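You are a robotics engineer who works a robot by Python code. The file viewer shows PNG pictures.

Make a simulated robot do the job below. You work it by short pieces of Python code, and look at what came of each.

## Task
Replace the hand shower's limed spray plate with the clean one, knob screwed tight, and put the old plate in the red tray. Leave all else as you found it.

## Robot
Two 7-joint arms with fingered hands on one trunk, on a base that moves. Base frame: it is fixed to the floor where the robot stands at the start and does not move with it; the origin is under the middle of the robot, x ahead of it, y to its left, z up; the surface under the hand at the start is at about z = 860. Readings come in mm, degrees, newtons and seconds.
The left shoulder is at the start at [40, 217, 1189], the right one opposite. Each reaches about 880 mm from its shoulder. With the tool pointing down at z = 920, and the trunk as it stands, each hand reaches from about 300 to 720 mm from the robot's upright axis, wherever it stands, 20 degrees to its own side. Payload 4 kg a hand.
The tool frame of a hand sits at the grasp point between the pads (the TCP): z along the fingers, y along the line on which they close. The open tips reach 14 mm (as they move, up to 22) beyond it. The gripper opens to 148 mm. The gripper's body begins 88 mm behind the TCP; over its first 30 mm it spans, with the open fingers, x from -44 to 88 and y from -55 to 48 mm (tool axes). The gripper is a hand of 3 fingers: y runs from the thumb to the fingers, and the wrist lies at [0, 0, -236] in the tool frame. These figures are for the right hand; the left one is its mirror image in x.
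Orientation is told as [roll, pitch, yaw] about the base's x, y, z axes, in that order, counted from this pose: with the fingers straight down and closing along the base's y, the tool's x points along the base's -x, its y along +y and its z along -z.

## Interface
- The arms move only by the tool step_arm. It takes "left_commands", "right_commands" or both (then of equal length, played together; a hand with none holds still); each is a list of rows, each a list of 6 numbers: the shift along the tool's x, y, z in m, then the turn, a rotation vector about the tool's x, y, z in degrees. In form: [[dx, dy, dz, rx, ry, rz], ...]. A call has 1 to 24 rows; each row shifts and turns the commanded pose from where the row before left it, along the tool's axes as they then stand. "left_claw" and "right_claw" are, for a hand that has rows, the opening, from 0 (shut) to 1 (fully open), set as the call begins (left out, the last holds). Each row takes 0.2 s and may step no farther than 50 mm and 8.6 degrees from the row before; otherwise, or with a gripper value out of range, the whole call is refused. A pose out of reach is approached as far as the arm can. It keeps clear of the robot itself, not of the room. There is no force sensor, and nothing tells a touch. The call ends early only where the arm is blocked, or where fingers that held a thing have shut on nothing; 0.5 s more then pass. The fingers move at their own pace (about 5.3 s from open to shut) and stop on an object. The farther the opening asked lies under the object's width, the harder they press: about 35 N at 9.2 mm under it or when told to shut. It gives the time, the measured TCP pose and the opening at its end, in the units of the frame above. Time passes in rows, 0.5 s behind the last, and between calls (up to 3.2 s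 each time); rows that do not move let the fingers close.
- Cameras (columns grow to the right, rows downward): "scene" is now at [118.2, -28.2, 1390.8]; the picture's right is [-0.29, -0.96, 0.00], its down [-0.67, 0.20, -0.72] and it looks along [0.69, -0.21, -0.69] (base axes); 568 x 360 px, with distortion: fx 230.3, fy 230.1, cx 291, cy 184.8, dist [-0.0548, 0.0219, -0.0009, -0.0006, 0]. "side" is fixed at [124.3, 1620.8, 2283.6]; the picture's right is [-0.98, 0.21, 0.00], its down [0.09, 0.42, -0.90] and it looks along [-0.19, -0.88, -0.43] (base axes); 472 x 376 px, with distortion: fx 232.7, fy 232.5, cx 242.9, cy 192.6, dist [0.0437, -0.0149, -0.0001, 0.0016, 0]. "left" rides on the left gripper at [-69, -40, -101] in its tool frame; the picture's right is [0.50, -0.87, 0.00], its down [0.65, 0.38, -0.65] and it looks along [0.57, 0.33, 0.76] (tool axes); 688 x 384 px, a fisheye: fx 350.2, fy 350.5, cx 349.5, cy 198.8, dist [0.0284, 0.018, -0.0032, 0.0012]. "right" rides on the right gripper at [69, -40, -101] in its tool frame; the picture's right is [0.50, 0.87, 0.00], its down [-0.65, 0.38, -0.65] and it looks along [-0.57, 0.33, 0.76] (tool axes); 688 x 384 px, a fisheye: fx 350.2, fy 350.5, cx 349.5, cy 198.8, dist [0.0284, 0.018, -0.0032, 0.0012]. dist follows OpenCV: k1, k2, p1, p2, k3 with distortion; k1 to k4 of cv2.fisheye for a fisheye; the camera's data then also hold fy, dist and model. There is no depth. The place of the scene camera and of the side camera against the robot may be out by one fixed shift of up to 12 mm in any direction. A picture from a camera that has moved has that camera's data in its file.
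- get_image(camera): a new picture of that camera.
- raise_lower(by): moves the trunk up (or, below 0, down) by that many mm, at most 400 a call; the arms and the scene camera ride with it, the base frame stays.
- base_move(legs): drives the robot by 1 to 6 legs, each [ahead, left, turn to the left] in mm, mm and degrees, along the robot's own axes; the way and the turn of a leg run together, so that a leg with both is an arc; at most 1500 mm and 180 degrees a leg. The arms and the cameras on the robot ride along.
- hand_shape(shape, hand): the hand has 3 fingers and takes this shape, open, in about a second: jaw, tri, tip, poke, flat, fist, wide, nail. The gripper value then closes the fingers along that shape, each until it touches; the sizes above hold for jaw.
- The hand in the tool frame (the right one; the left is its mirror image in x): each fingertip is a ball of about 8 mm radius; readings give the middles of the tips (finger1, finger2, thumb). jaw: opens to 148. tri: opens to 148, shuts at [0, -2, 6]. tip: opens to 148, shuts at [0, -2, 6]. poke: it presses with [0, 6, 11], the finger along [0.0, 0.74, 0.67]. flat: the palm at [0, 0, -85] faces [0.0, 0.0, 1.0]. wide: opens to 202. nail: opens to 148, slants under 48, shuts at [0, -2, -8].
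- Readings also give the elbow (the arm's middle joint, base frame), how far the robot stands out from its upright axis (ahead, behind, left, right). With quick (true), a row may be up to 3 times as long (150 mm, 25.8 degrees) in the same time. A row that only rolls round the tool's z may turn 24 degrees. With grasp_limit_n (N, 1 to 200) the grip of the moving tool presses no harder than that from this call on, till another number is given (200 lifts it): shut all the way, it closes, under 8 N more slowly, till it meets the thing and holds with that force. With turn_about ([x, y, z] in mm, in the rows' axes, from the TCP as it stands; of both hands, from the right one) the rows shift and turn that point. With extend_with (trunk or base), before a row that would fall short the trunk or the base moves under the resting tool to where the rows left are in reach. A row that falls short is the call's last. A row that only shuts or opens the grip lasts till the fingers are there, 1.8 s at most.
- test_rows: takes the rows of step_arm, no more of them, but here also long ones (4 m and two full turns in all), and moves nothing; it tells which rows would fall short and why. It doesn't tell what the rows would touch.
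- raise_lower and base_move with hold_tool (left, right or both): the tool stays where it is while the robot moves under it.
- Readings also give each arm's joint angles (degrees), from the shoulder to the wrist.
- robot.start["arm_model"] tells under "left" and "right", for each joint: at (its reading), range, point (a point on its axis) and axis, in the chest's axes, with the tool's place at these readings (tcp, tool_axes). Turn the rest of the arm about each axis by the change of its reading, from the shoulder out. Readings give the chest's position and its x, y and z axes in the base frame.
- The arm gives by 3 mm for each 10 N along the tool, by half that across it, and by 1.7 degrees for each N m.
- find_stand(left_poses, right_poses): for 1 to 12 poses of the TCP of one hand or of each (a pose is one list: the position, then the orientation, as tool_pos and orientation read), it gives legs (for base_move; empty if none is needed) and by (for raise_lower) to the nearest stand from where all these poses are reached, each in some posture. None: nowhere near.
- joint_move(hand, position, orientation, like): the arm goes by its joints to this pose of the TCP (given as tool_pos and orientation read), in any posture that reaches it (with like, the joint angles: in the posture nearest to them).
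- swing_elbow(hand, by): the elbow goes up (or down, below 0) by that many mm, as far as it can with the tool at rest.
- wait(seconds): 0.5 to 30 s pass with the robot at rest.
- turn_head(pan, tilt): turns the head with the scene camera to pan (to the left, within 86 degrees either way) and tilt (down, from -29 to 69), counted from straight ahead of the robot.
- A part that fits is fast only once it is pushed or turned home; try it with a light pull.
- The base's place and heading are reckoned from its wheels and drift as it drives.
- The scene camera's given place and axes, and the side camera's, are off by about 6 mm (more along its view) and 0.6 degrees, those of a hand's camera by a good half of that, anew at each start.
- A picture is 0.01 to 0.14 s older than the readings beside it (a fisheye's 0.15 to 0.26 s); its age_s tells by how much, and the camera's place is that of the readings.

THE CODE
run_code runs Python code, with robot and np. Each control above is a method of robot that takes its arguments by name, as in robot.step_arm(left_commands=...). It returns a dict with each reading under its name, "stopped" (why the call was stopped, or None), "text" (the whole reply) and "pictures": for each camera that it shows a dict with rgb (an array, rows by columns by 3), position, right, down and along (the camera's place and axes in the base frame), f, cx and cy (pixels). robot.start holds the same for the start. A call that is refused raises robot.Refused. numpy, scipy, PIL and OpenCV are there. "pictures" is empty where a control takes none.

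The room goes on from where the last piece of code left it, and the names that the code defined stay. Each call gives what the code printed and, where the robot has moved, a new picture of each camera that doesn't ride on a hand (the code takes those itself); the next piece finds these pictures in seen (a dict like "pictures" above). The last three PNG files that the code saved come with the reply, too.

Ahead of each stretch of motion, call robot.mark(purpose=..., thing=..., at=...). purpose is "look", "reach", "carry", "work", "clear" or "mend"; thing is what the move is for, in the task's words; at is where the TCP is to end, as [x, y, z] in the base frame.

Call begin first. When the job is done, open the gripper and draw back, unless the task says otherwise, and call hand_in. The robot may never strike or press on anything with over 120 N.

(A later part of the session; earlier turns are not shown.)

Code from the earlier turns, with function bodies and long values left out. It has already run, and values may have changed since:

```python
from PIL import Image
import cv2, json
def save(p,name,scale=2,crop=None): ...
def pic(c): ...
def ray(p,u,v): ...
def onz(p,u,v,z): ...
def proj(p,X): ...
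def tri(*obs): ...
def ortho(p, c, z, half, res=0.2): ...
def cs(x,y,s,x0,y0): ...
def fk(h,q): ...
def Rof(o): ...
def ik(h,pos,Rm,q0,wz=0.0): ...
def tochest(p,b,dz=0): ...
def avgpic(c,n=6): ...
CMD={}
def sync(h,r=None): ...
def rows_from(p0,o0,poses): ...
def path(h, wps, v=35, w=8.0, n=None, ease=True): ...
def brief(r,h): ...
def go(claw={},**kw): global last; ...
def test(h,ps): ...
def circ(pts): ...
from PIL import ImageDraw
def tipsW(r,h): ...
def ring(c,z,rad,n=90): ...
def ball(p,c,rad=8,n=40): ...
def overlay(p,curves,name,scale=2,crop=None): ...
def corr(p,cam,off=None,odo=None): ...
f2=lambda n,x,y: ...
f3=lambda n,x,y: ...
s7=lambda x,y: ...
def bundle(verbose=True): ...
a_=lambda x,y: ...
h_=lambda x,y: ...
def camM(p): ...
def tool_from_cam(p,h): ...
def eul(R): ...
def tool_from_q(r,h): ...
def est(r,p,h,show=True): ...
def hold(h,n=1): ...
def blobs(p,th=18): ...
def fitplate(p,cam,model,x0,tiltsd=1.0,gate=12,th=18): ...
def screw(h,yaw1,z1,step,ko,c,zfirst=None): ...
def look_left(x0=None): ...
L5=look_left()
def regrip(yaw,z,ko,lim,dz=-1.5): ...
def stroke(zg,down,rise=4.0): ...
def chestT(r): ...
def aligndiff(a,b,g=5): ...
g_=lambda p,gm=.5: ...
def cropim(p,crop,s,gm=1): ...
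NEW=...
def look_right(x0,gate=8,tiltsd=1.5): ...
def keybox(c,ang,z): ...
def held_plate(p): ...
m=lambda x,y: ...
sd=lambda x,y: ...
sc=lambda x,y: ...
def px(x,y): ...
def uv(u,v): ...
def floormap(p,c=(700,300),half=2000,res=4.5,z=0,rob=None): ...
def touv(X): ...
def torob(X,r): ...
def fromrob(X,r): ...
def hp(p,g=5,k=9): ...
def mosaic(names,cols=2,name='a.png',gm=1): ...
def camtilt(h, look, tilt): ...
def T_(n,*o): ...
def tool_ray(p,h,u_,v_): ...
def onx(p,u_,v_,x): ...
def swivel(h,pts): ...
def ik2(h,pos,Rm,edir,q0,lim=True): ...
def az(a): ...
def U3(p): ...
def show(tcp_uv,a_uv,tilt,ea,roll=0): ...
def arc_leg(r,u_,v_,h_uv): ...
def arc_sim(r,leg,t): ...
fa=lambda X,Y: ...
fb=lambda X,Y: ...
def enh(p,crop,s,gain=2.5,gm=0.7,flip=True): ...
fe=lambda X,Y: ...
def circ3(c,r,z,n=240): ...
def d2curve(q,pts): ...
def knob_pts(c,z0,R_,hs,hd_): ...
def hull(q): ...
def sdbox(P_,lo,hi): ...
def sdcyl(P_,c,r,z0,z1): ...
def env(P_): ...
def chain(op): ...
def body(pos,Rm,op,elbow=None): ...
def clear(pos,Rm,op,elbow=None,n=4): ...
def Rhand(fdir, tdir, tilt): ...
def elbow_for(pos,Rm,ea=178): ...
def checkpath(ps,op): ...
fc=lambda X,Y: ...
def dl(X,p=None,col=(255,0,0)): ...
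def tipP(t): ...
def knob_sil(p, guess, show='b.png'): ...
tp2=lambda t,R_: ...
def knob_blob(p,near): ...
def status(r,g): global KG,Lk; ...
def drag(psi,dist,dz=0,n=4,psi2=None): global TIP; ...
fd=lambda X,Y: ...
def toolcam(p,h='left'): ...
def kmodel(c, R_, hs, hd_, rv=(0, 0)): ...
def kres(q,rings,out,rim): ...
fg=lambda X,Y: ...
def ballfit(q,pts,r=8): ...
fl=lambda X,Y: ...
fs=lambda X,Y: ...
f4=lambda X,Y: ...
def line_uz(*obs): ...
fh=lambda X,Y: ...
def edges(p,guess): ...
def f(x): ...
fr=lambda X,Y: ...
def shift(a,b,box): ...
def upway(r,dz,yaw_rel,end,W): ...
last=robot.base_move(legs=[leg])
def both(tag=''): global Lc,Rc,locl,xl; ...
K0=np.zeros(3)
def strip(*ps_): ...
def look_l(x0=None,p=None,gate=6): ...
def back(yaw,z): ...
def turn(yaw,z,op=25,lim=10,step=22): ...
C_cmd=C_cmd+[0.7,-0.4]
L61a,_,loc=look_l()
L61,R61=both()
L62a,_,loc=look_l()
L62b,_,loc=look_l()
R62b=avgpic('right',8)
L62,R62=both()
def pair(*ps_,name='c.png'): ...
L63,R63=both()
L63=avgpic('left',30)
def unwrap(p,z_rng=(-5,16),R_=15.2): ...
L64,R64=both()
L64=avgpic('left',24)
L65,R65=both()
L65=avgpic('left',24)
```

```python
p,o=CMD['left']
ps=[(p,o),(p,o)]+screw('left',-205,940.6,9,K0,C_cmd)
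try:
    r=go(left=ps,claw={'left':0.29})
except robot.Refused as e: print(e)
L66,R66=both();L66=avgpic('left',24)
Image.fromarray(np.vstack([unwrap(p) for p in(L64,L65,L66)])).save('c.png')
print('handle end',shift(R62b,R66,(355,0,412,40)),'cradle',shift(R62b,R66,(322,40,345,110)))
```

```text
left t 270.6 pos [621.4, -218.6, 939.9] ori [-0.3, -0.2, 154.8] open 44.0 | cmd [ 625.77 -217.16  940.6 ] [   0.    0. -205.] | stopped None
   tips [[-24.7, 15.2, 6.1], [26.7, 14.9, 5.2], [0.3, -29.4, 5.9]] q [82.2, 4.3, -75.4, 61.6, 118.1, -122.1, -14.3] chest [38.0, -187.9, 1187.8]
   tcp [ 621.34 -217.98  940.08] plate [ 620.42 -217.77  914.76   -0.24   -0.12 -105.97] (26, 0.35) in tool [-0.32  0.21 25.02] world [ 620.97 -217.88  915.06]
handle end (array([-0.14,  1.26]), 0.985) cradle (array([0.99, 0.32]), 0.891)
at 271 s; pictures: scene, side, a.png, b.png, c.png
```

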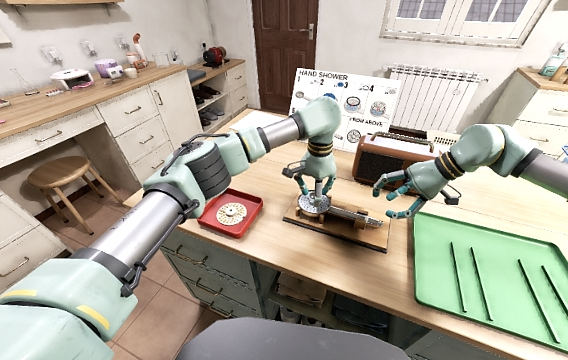

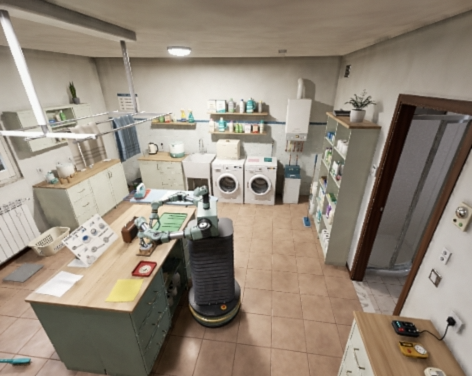

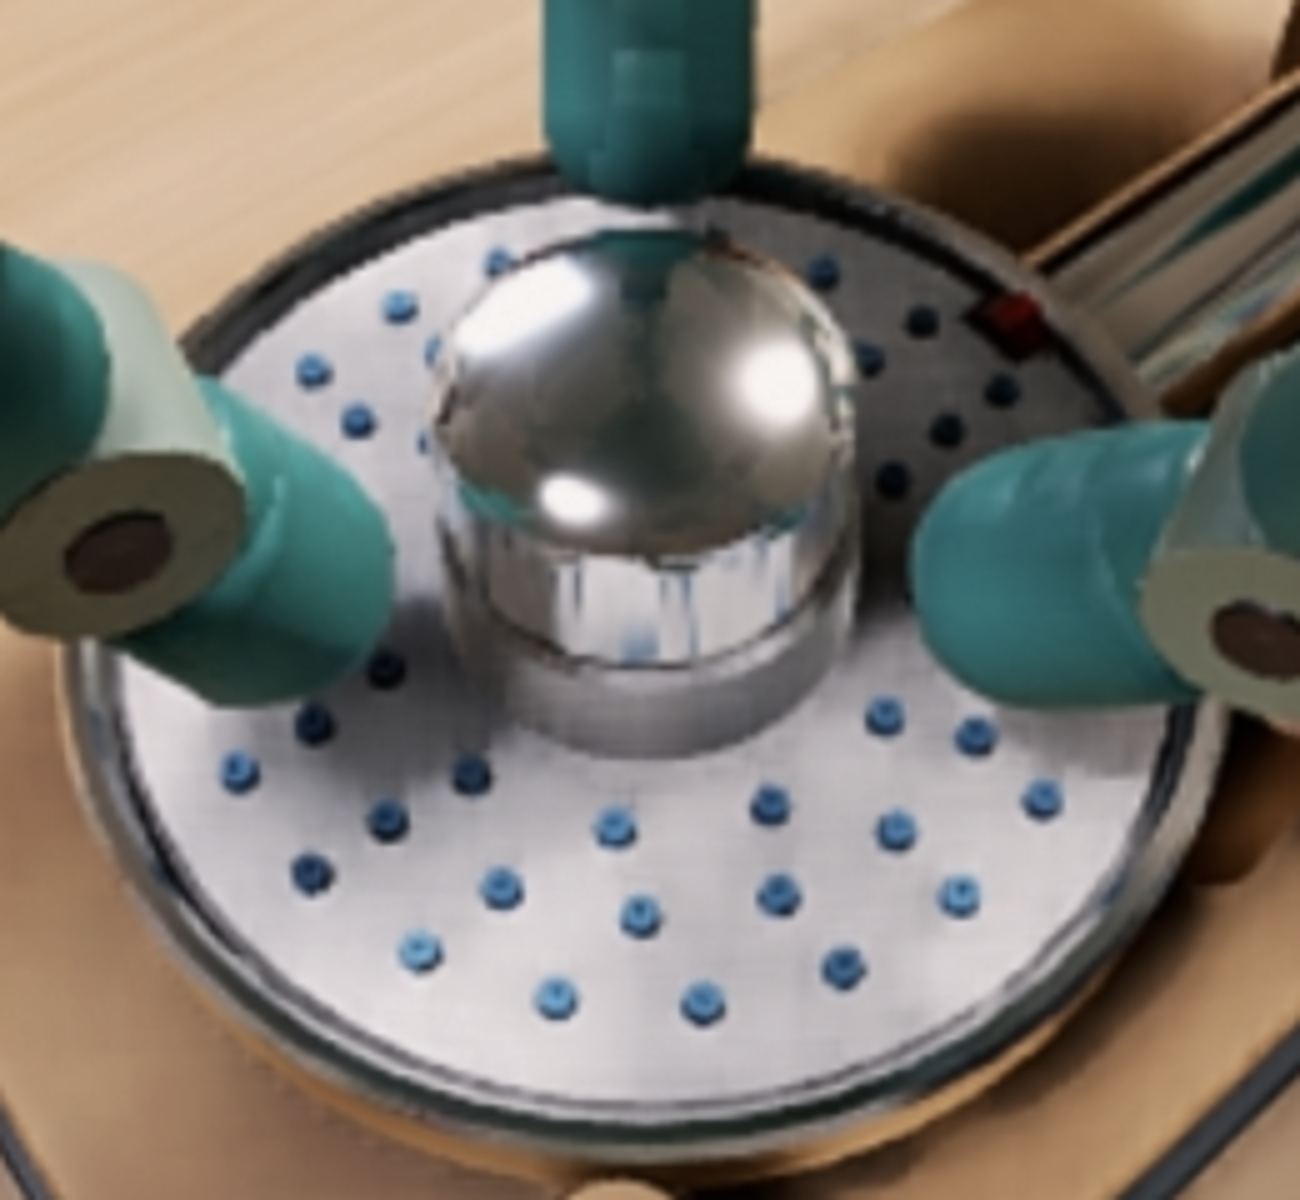

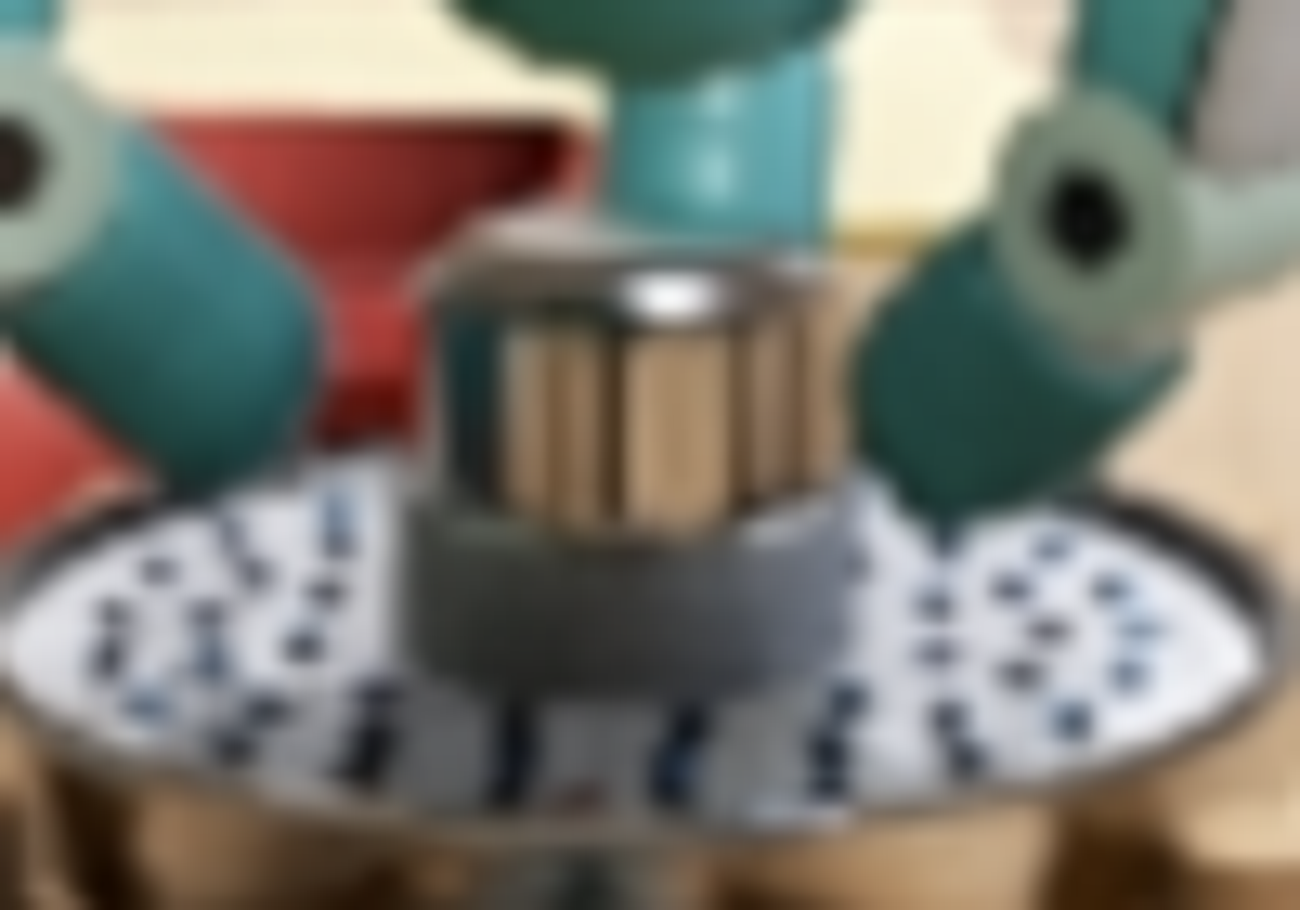

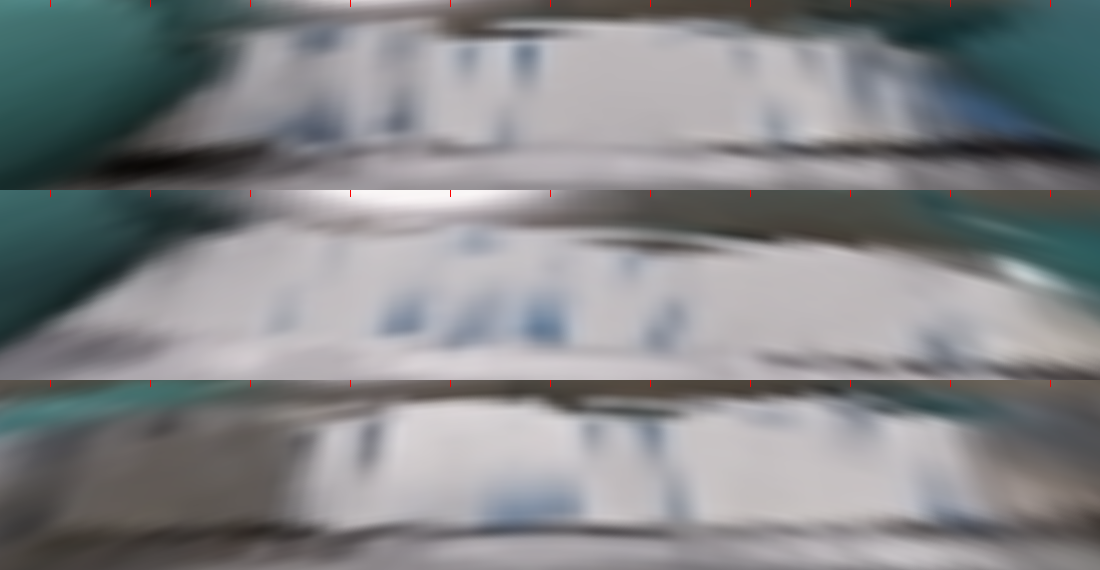

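```python
r=go(left=hold('left',1),claw={'left':22/148},grasp_limit_n=18)
L67a,x67a,_=look_l();y67a=r['left_orientation'][2]
r=go(left=screw('left',-229,940.0,8,K0,C_cmd))
L67,R67=both();L67=avgpic('left',24)
Image.fromarray(np.vstack([unwrap(p) for p in(L66,L67a,L67)])).save('c.png')
print('far',shift(L67a,L67,(320,262,376,330)))
print('handle end',shift(R62b,R67,(355,0,412,40)),'cradle',shift(R62b,R67,(322,40,345,110)))
```

```text
left t 272.0 pos [621.9, -219.2, 939.3] ori [-0.4, -0.2, 154.7] open 27.7 | cmd [ 625.77 -217.16  940.6 ] [   0.    0. -205.] | stopped None
   tips [[-17.8, 9.0, 5.3], [17.6, 9.9, 3.9], [0.4, -19.5, 4.8]] q [82.1, 4.3, -75.4, 61.6, 118.1, -122.1, -14.3] chest [38.2, -187.8, 1187.8]
   tcp [ 621.48 -218.09  939.33] plate [ 620.4  -217.88  914.7    -0.39    0.07 -106.61] (25, 0.33) in tool [-0.4   0.53 24.52] world [ 620.89 -218.23  914.81]
left t 273.5 pos [622.7, -218.6, 939.8] ori [-0.3, -0.3, 132.0] open 27.6 | cmd [ 625.77 -217.16  940.  ] [   0.    0. -229.] | stopped None
   tips [[-12.1, 13.2, 4.4], [21.3, 5.8, 5.0], [0.4, -19.5, 4.8]] q [80.5, 3.6, -71.8, 61.2, 116.8, -125.4, -36.1] chest [37.8, -187.6, 1187.8]
   tcp [ 622.06 -218.31  940.27] plate [ 621.92 -219.67  916.92    0.2     1.34 -107.54] (27, 0.37) in tool [ 1.28  0.88 24.3 ] world [ 622.27 -219.71  915.96]
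far (array([10.2,  8.6]), 0.837)
handle end (array([ 2.94, -0.85]), 0.974) cradle (array([ 0.42, -0.  ]), 0.919)
at 273 s; pictures: scene, side, a.png, b.png, c.png
```

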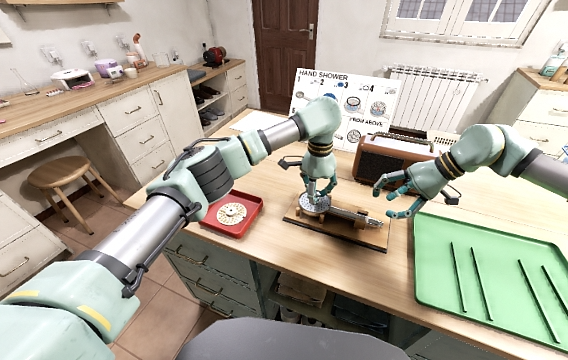

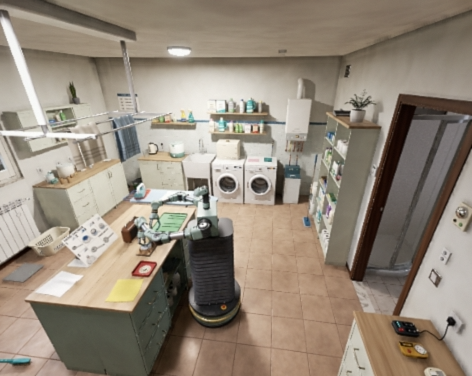

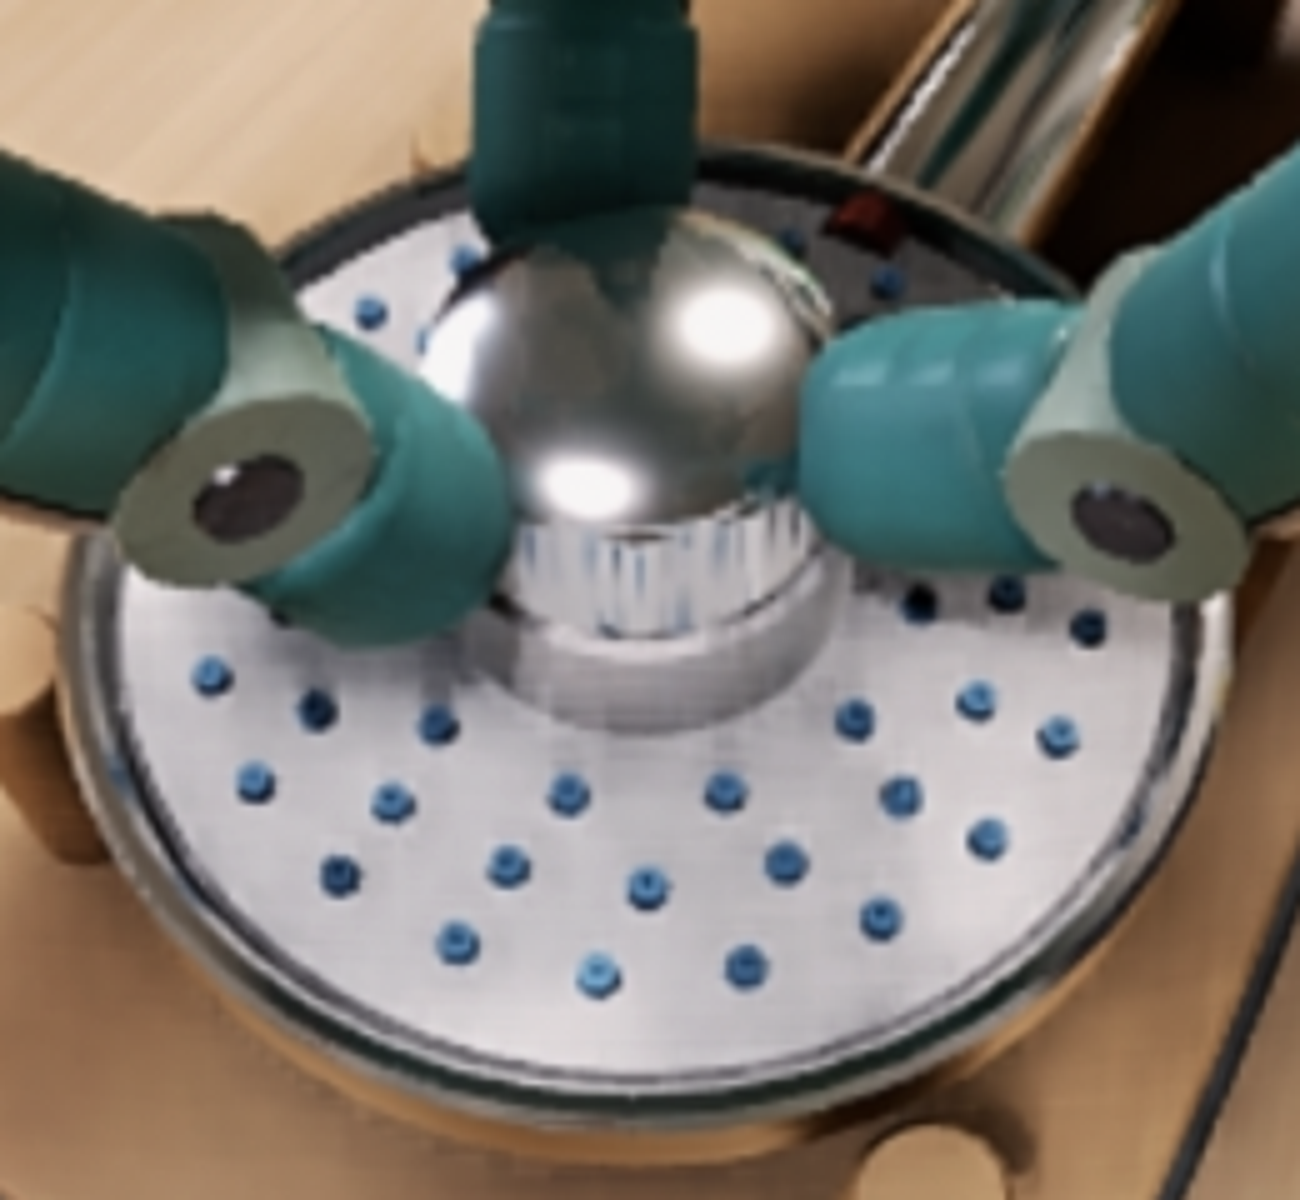

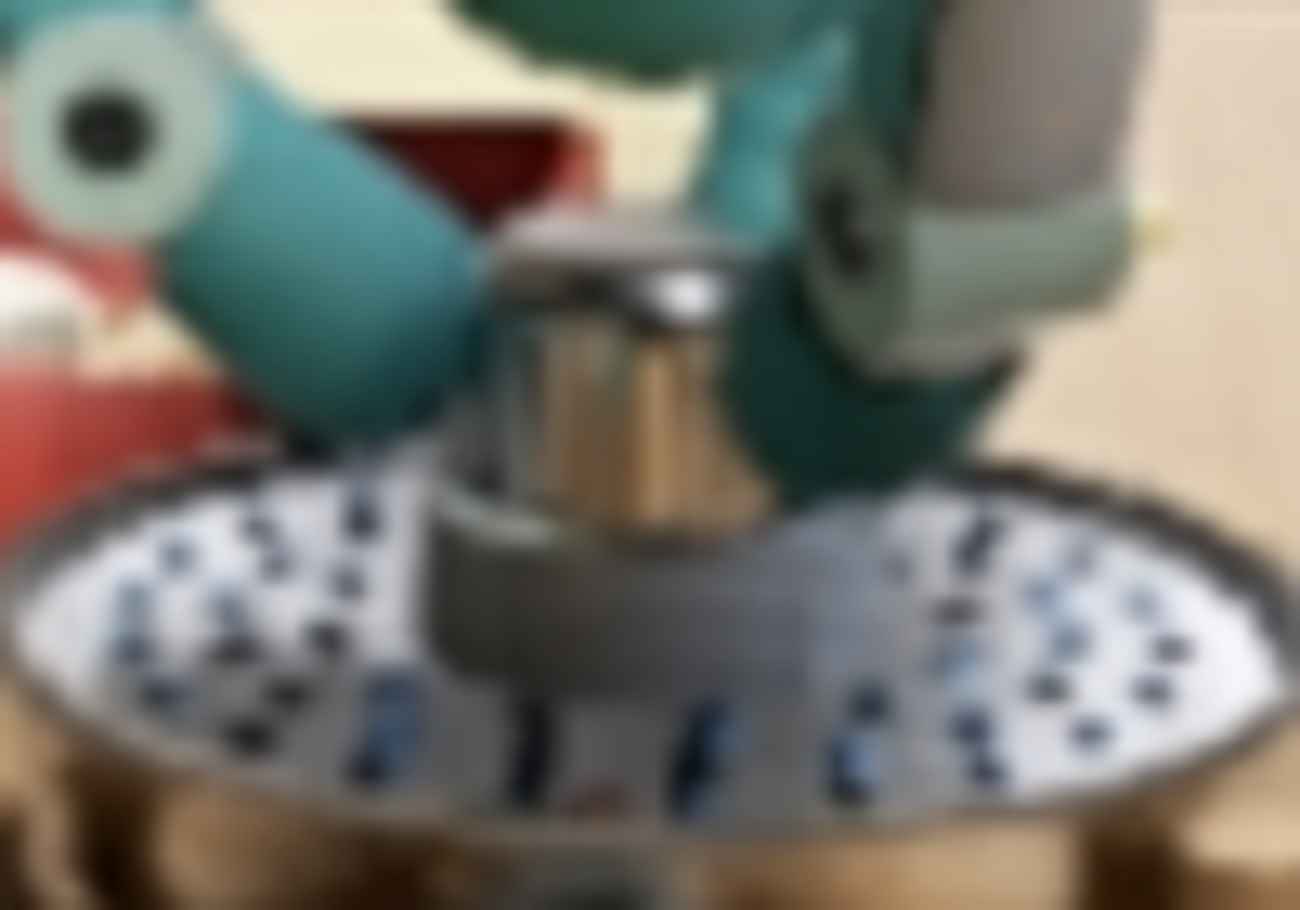

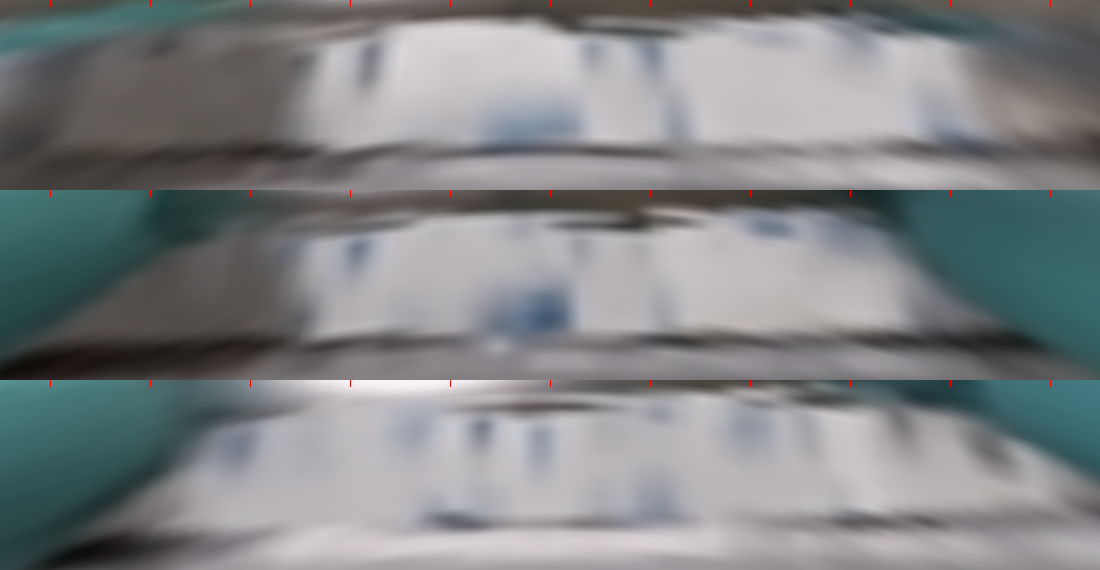

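```python
r=go(left=screw('left',-238,939.8,8,K0,C_cmd))
L68,R68=both();L68=avgpic('left',24)
Image.fromarray(np.vstack([unwrap(p) for p in(L67a,L67,L68)])).save('c.png')
print('handle end',shift(R62b,R68,(355,0,412,40)),'cradle',shift(R62b,R68,(322,40,345,110)))
```

```text
left t 275.0 pos [622.7, -218.3, 941.3] ori [0.0, -0.3, 123.1] open 28.0 | cmd [ 625.77 -217.16  939.8 ] [   0.    0. -238.] | stopped None
   tips [[-15.0, 13.2, 4.1], [17.2, 5.2, 3.8], [-0.5, -18.9, 4.7]] q [79.9, 3.4, -70.3, 61.1, 116.2, -126.5, -44.5] chest [37.4, -187.9, 1187.8]
   tcp [ 622.57 -218.46  940.68] plate [ 622.02 -217.63  916.45   -1.12   -1.54 -107.66] (26, 0.18) in tool [-1.16  0.34 24.09] world [ 621.64 -217.61  916.59]
handle end (array([3.55, 2.07]), 0.971) cradle (array([0.75, 0.64]), 0.91)
at 275 s; pictures: scene, side, a.png, b.png, c.png
```

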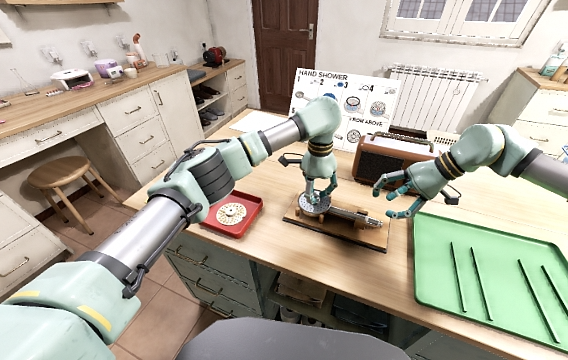

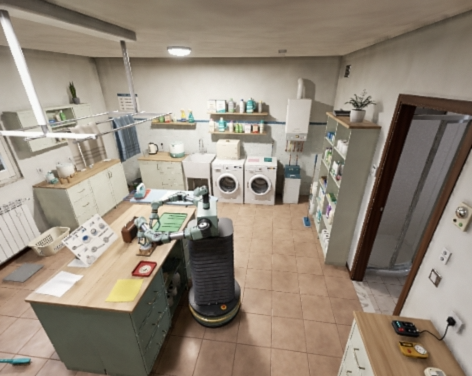

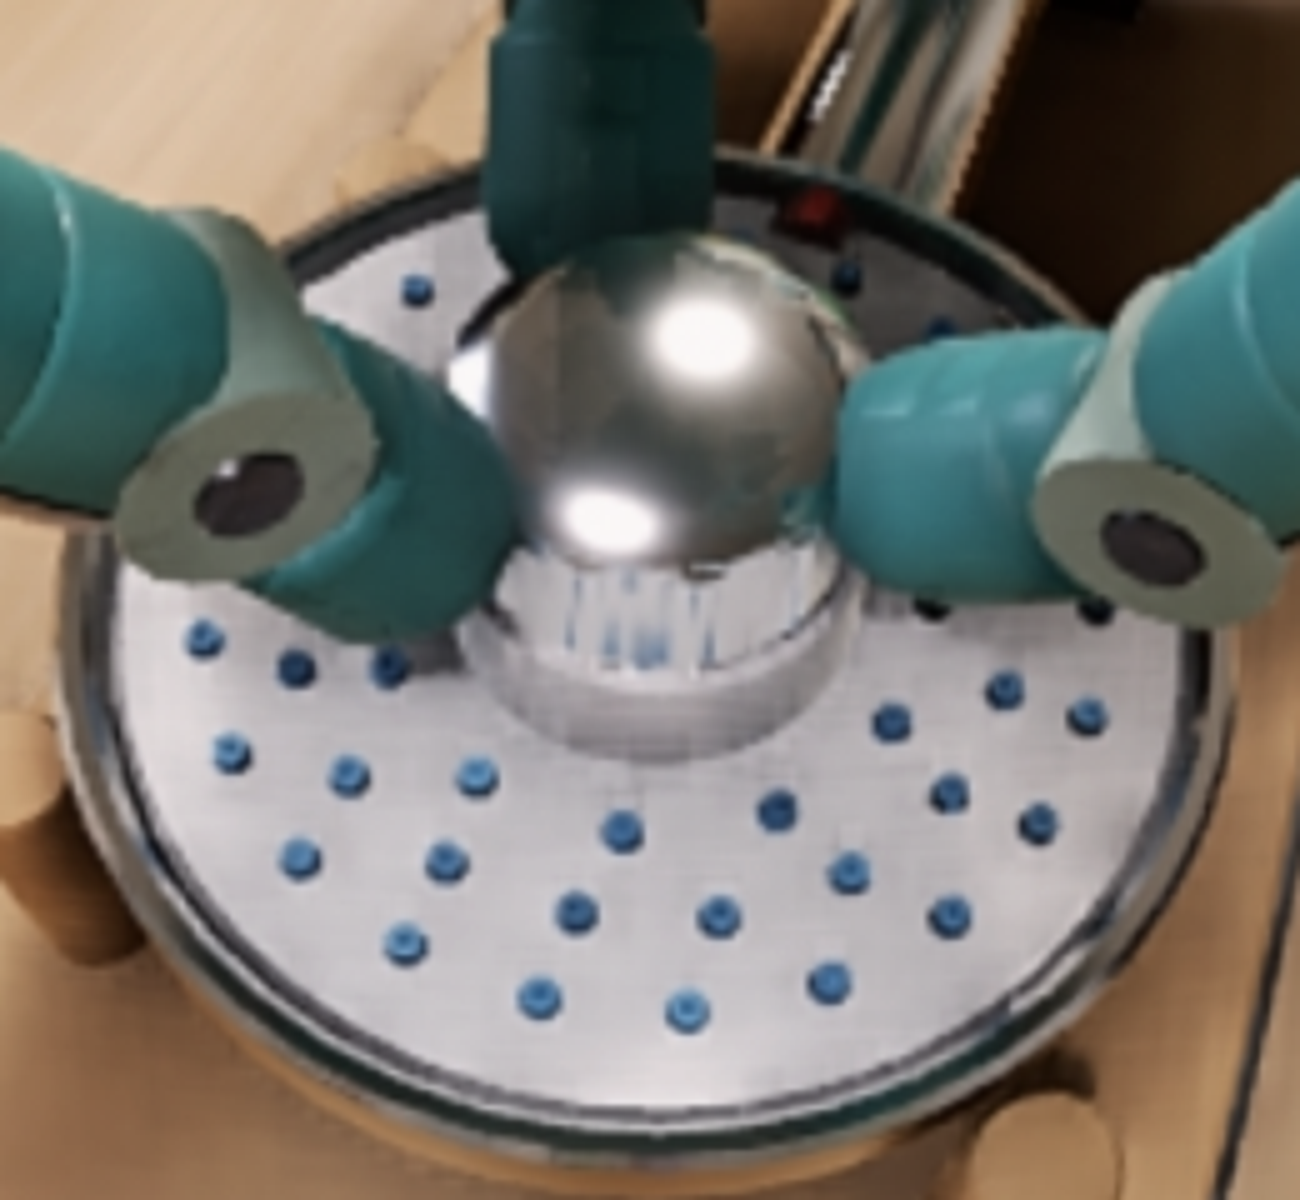

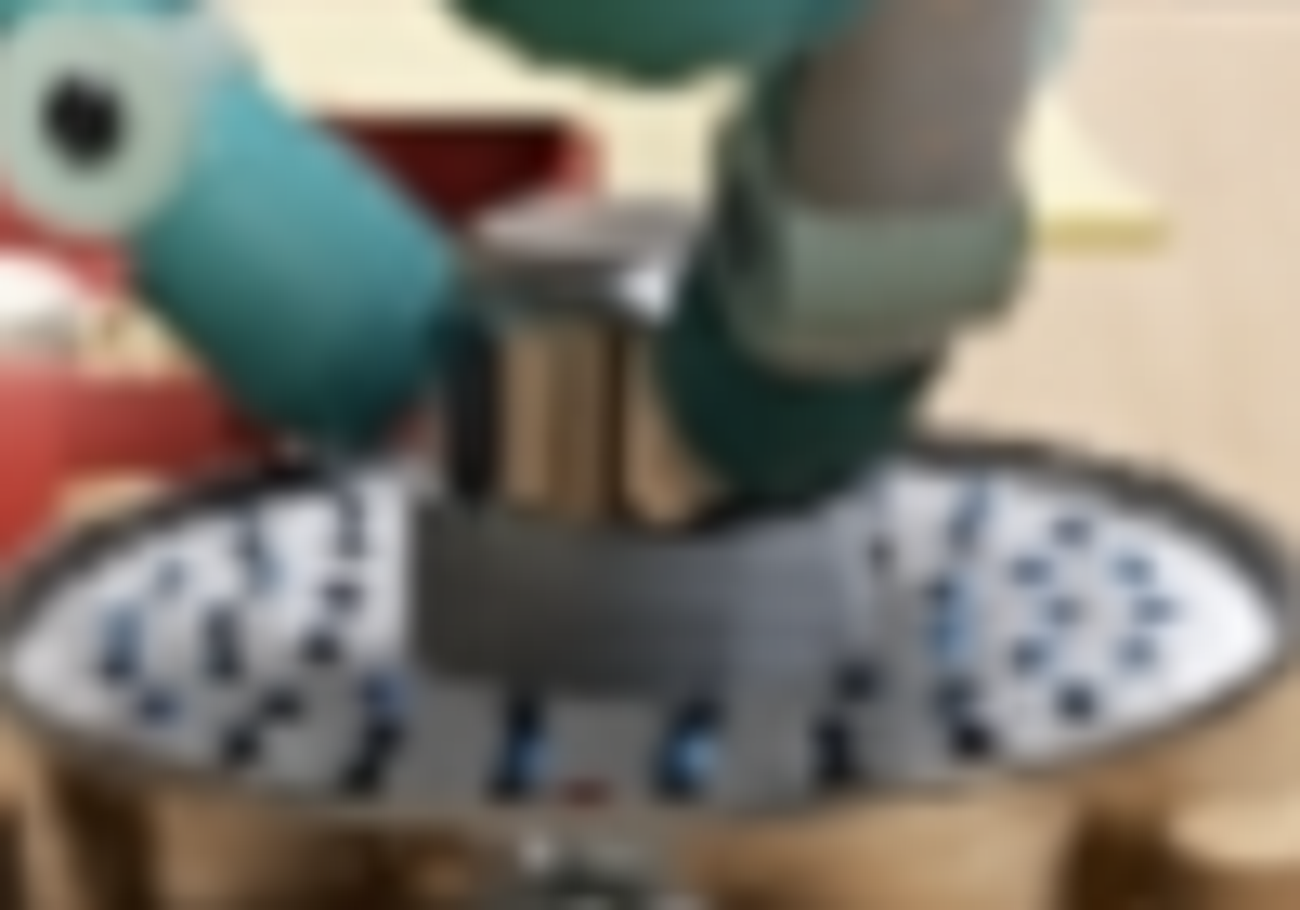

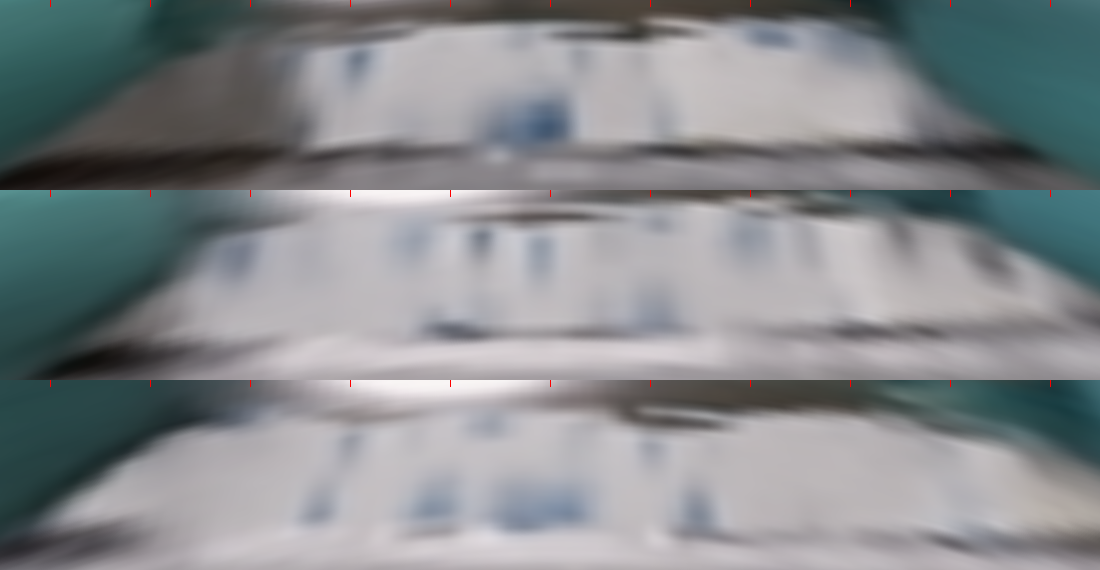

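```python
hd=last['robot x, y, heading'][2]
PL=np.r_[C_cmd,1060]+az(hd+125)*130;PR=CMD['right'][0]+az(hd-125)*70+[0,0,70]
robot.mark(purpose='clear',thing='knob',at=[float(x) for x in PL])
p,o=CMD['left']
psL=[(p,o)]*3+[(p+[0,0,4],o),(p+[0,0,18],o)]
keep=CMD['left'];CMD['left']=psL[-1];psL+=path('left',[(p+[0,0,60]+az(hd+125)*15,o),(PL,o)],v=32);CMD['left']=keep
psR=[CMD['right']]*4+path('right',[(PR,CMD['right'][1])],n=len(psL)-4)
test('left',psL);test('right',psR)
r=go(left=psL,right=psR,claw={'left':0.5})
L69=avgpic('left',12);R69=avgpic('right',12);S69=avgpic('scene',8);D69=avgpic('side',6)
save(S69,'a.png',2.5);Image.fromarray(enh(L69,(0,0,688,384),2,1,1)).save('b.png');Image.fromarray(enh(R69,(0,0,688,384),2,1,1)).save('c.png')
```

```text
every row is in reach
left fingertips at the last pose, as now bent (base frame): [[534.0, -103.0, 1054.0], [559.0, -125.0, 1055.0], [570.0, -98.0, 1054.0]]
every row is in reach
right fingertips at the last pose, as now bent (base frame): [[505.0, -458.0, 1030.0], [542.0, -426.0, 1058.0], [561.0, -472.0, 1030.0]]
left t 279.7 pos [555.0, -109.8, 1059.4] ori [-0.2, -0.4, 122.3] open 73.3 | cmd [ 557.65 -106.43 1060.  ] [   0.    0. -238.] | stopped None
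   tips [[-39.7, 22.8, 6.2], [38.7, 22.1, 6.5], [0.0, -44.9, 6.8]] q [94.5, 25.1, -76.3, 91.5, 143.9, -133.8, -27.2] chest [38.2, -187.5, 1187.1]
right t 279.7 pos [535.3, -456.8, 1044.2] ori [19.5, -29.7, 41.4] open 49.8 | cmd [ 536.11 -454.48 1045.  ] [ 19.3  -29.78  41.42] | stopped None
   tips [[28.9, 16.9, 5.2], [-27.9, 16.7, 5.5], [0.2, -32.9, 6.4]] q [92.1, 58.8, -83.3, 96.0, -89.1, 86.1, 50.1] chest [38.2, -187.5, 1187.1]
at 280 s; pictures: scene, side, a.png, b.png, c.png
```

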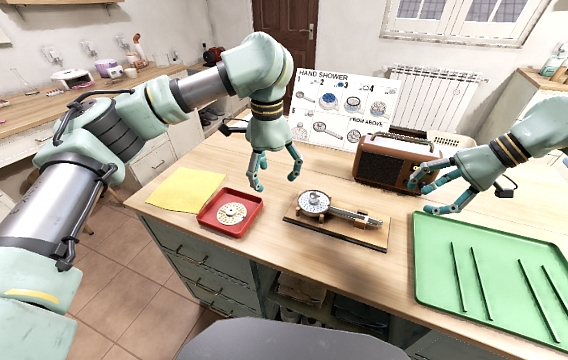

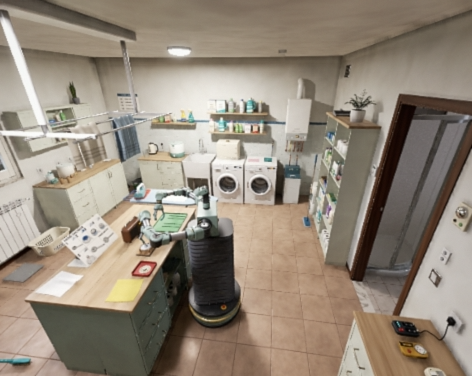

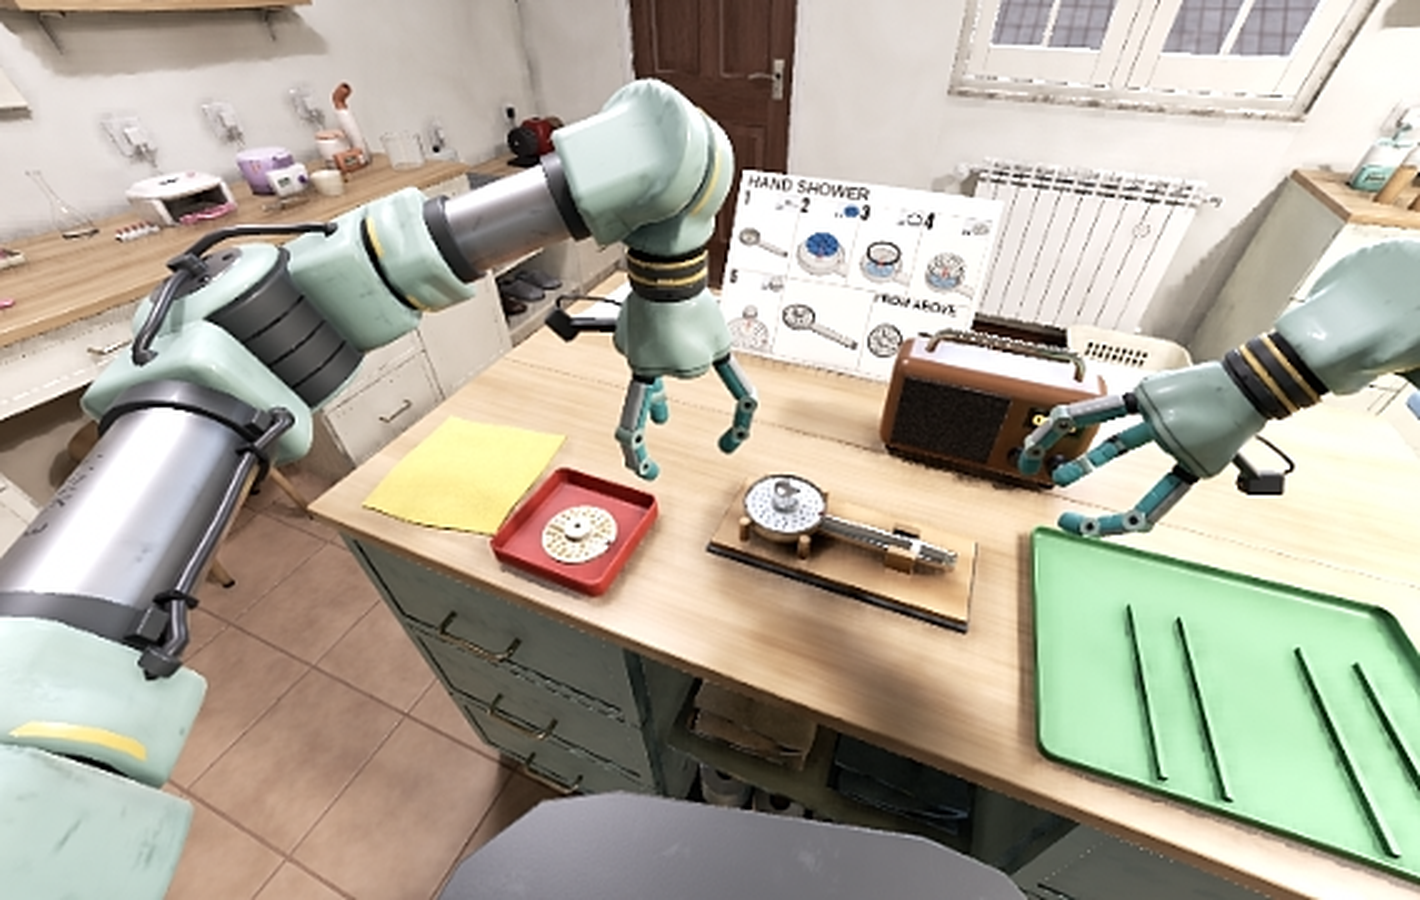

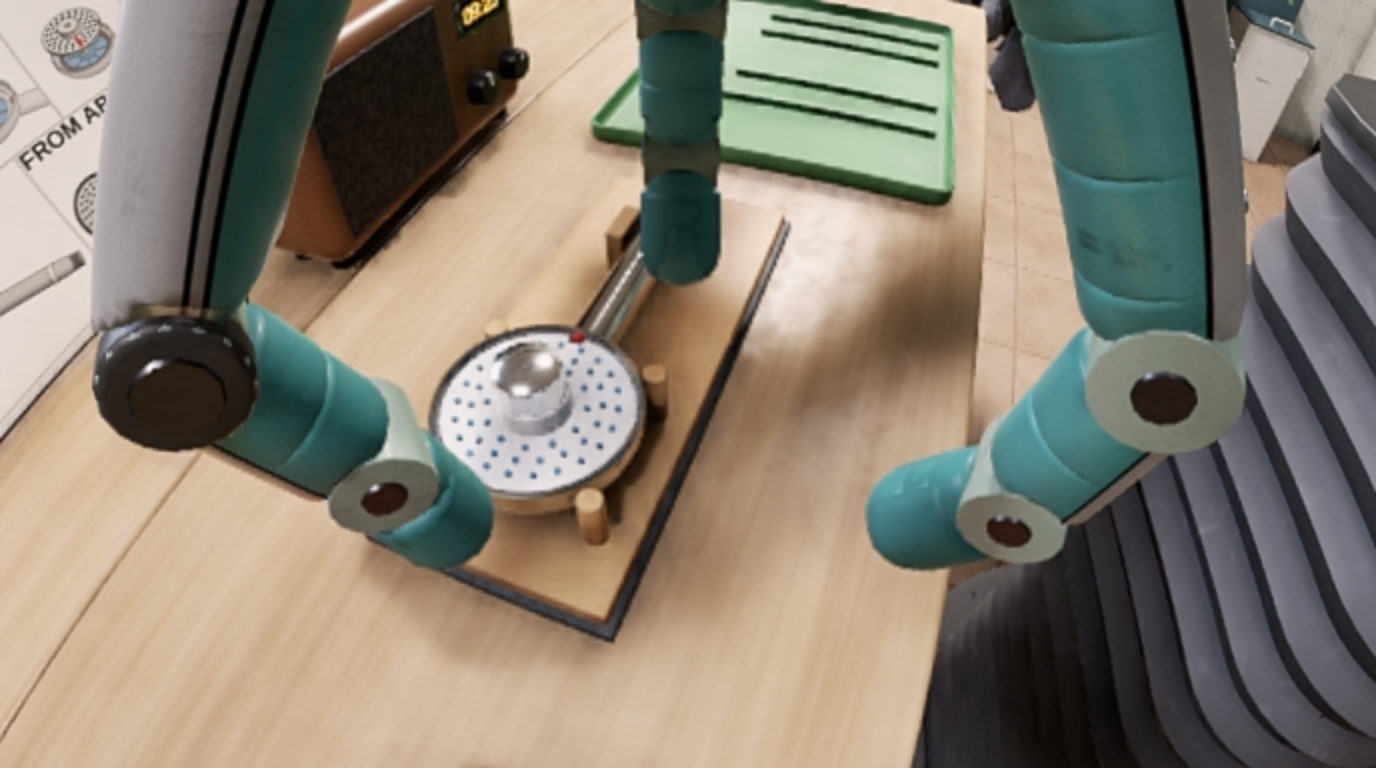

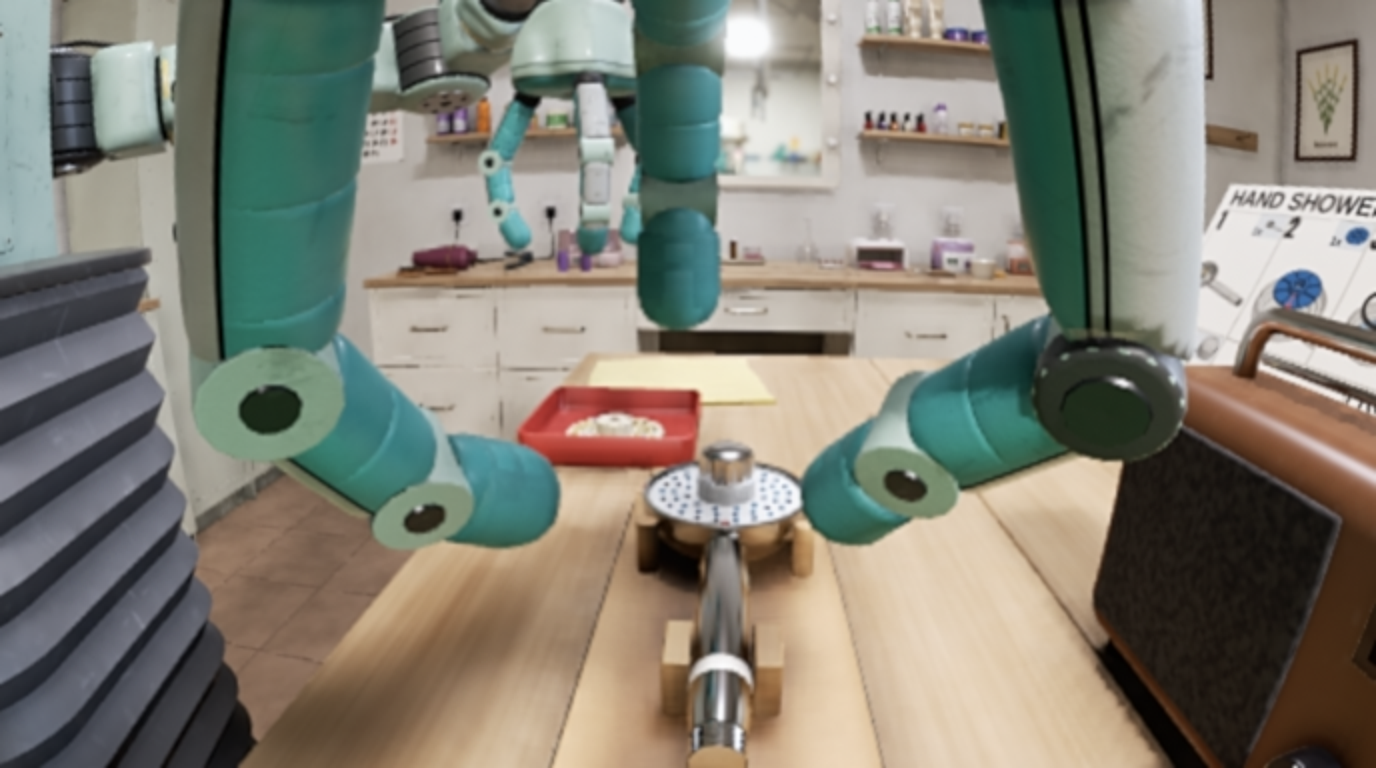

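Request:
hand_in()

```text
Handed in.
```

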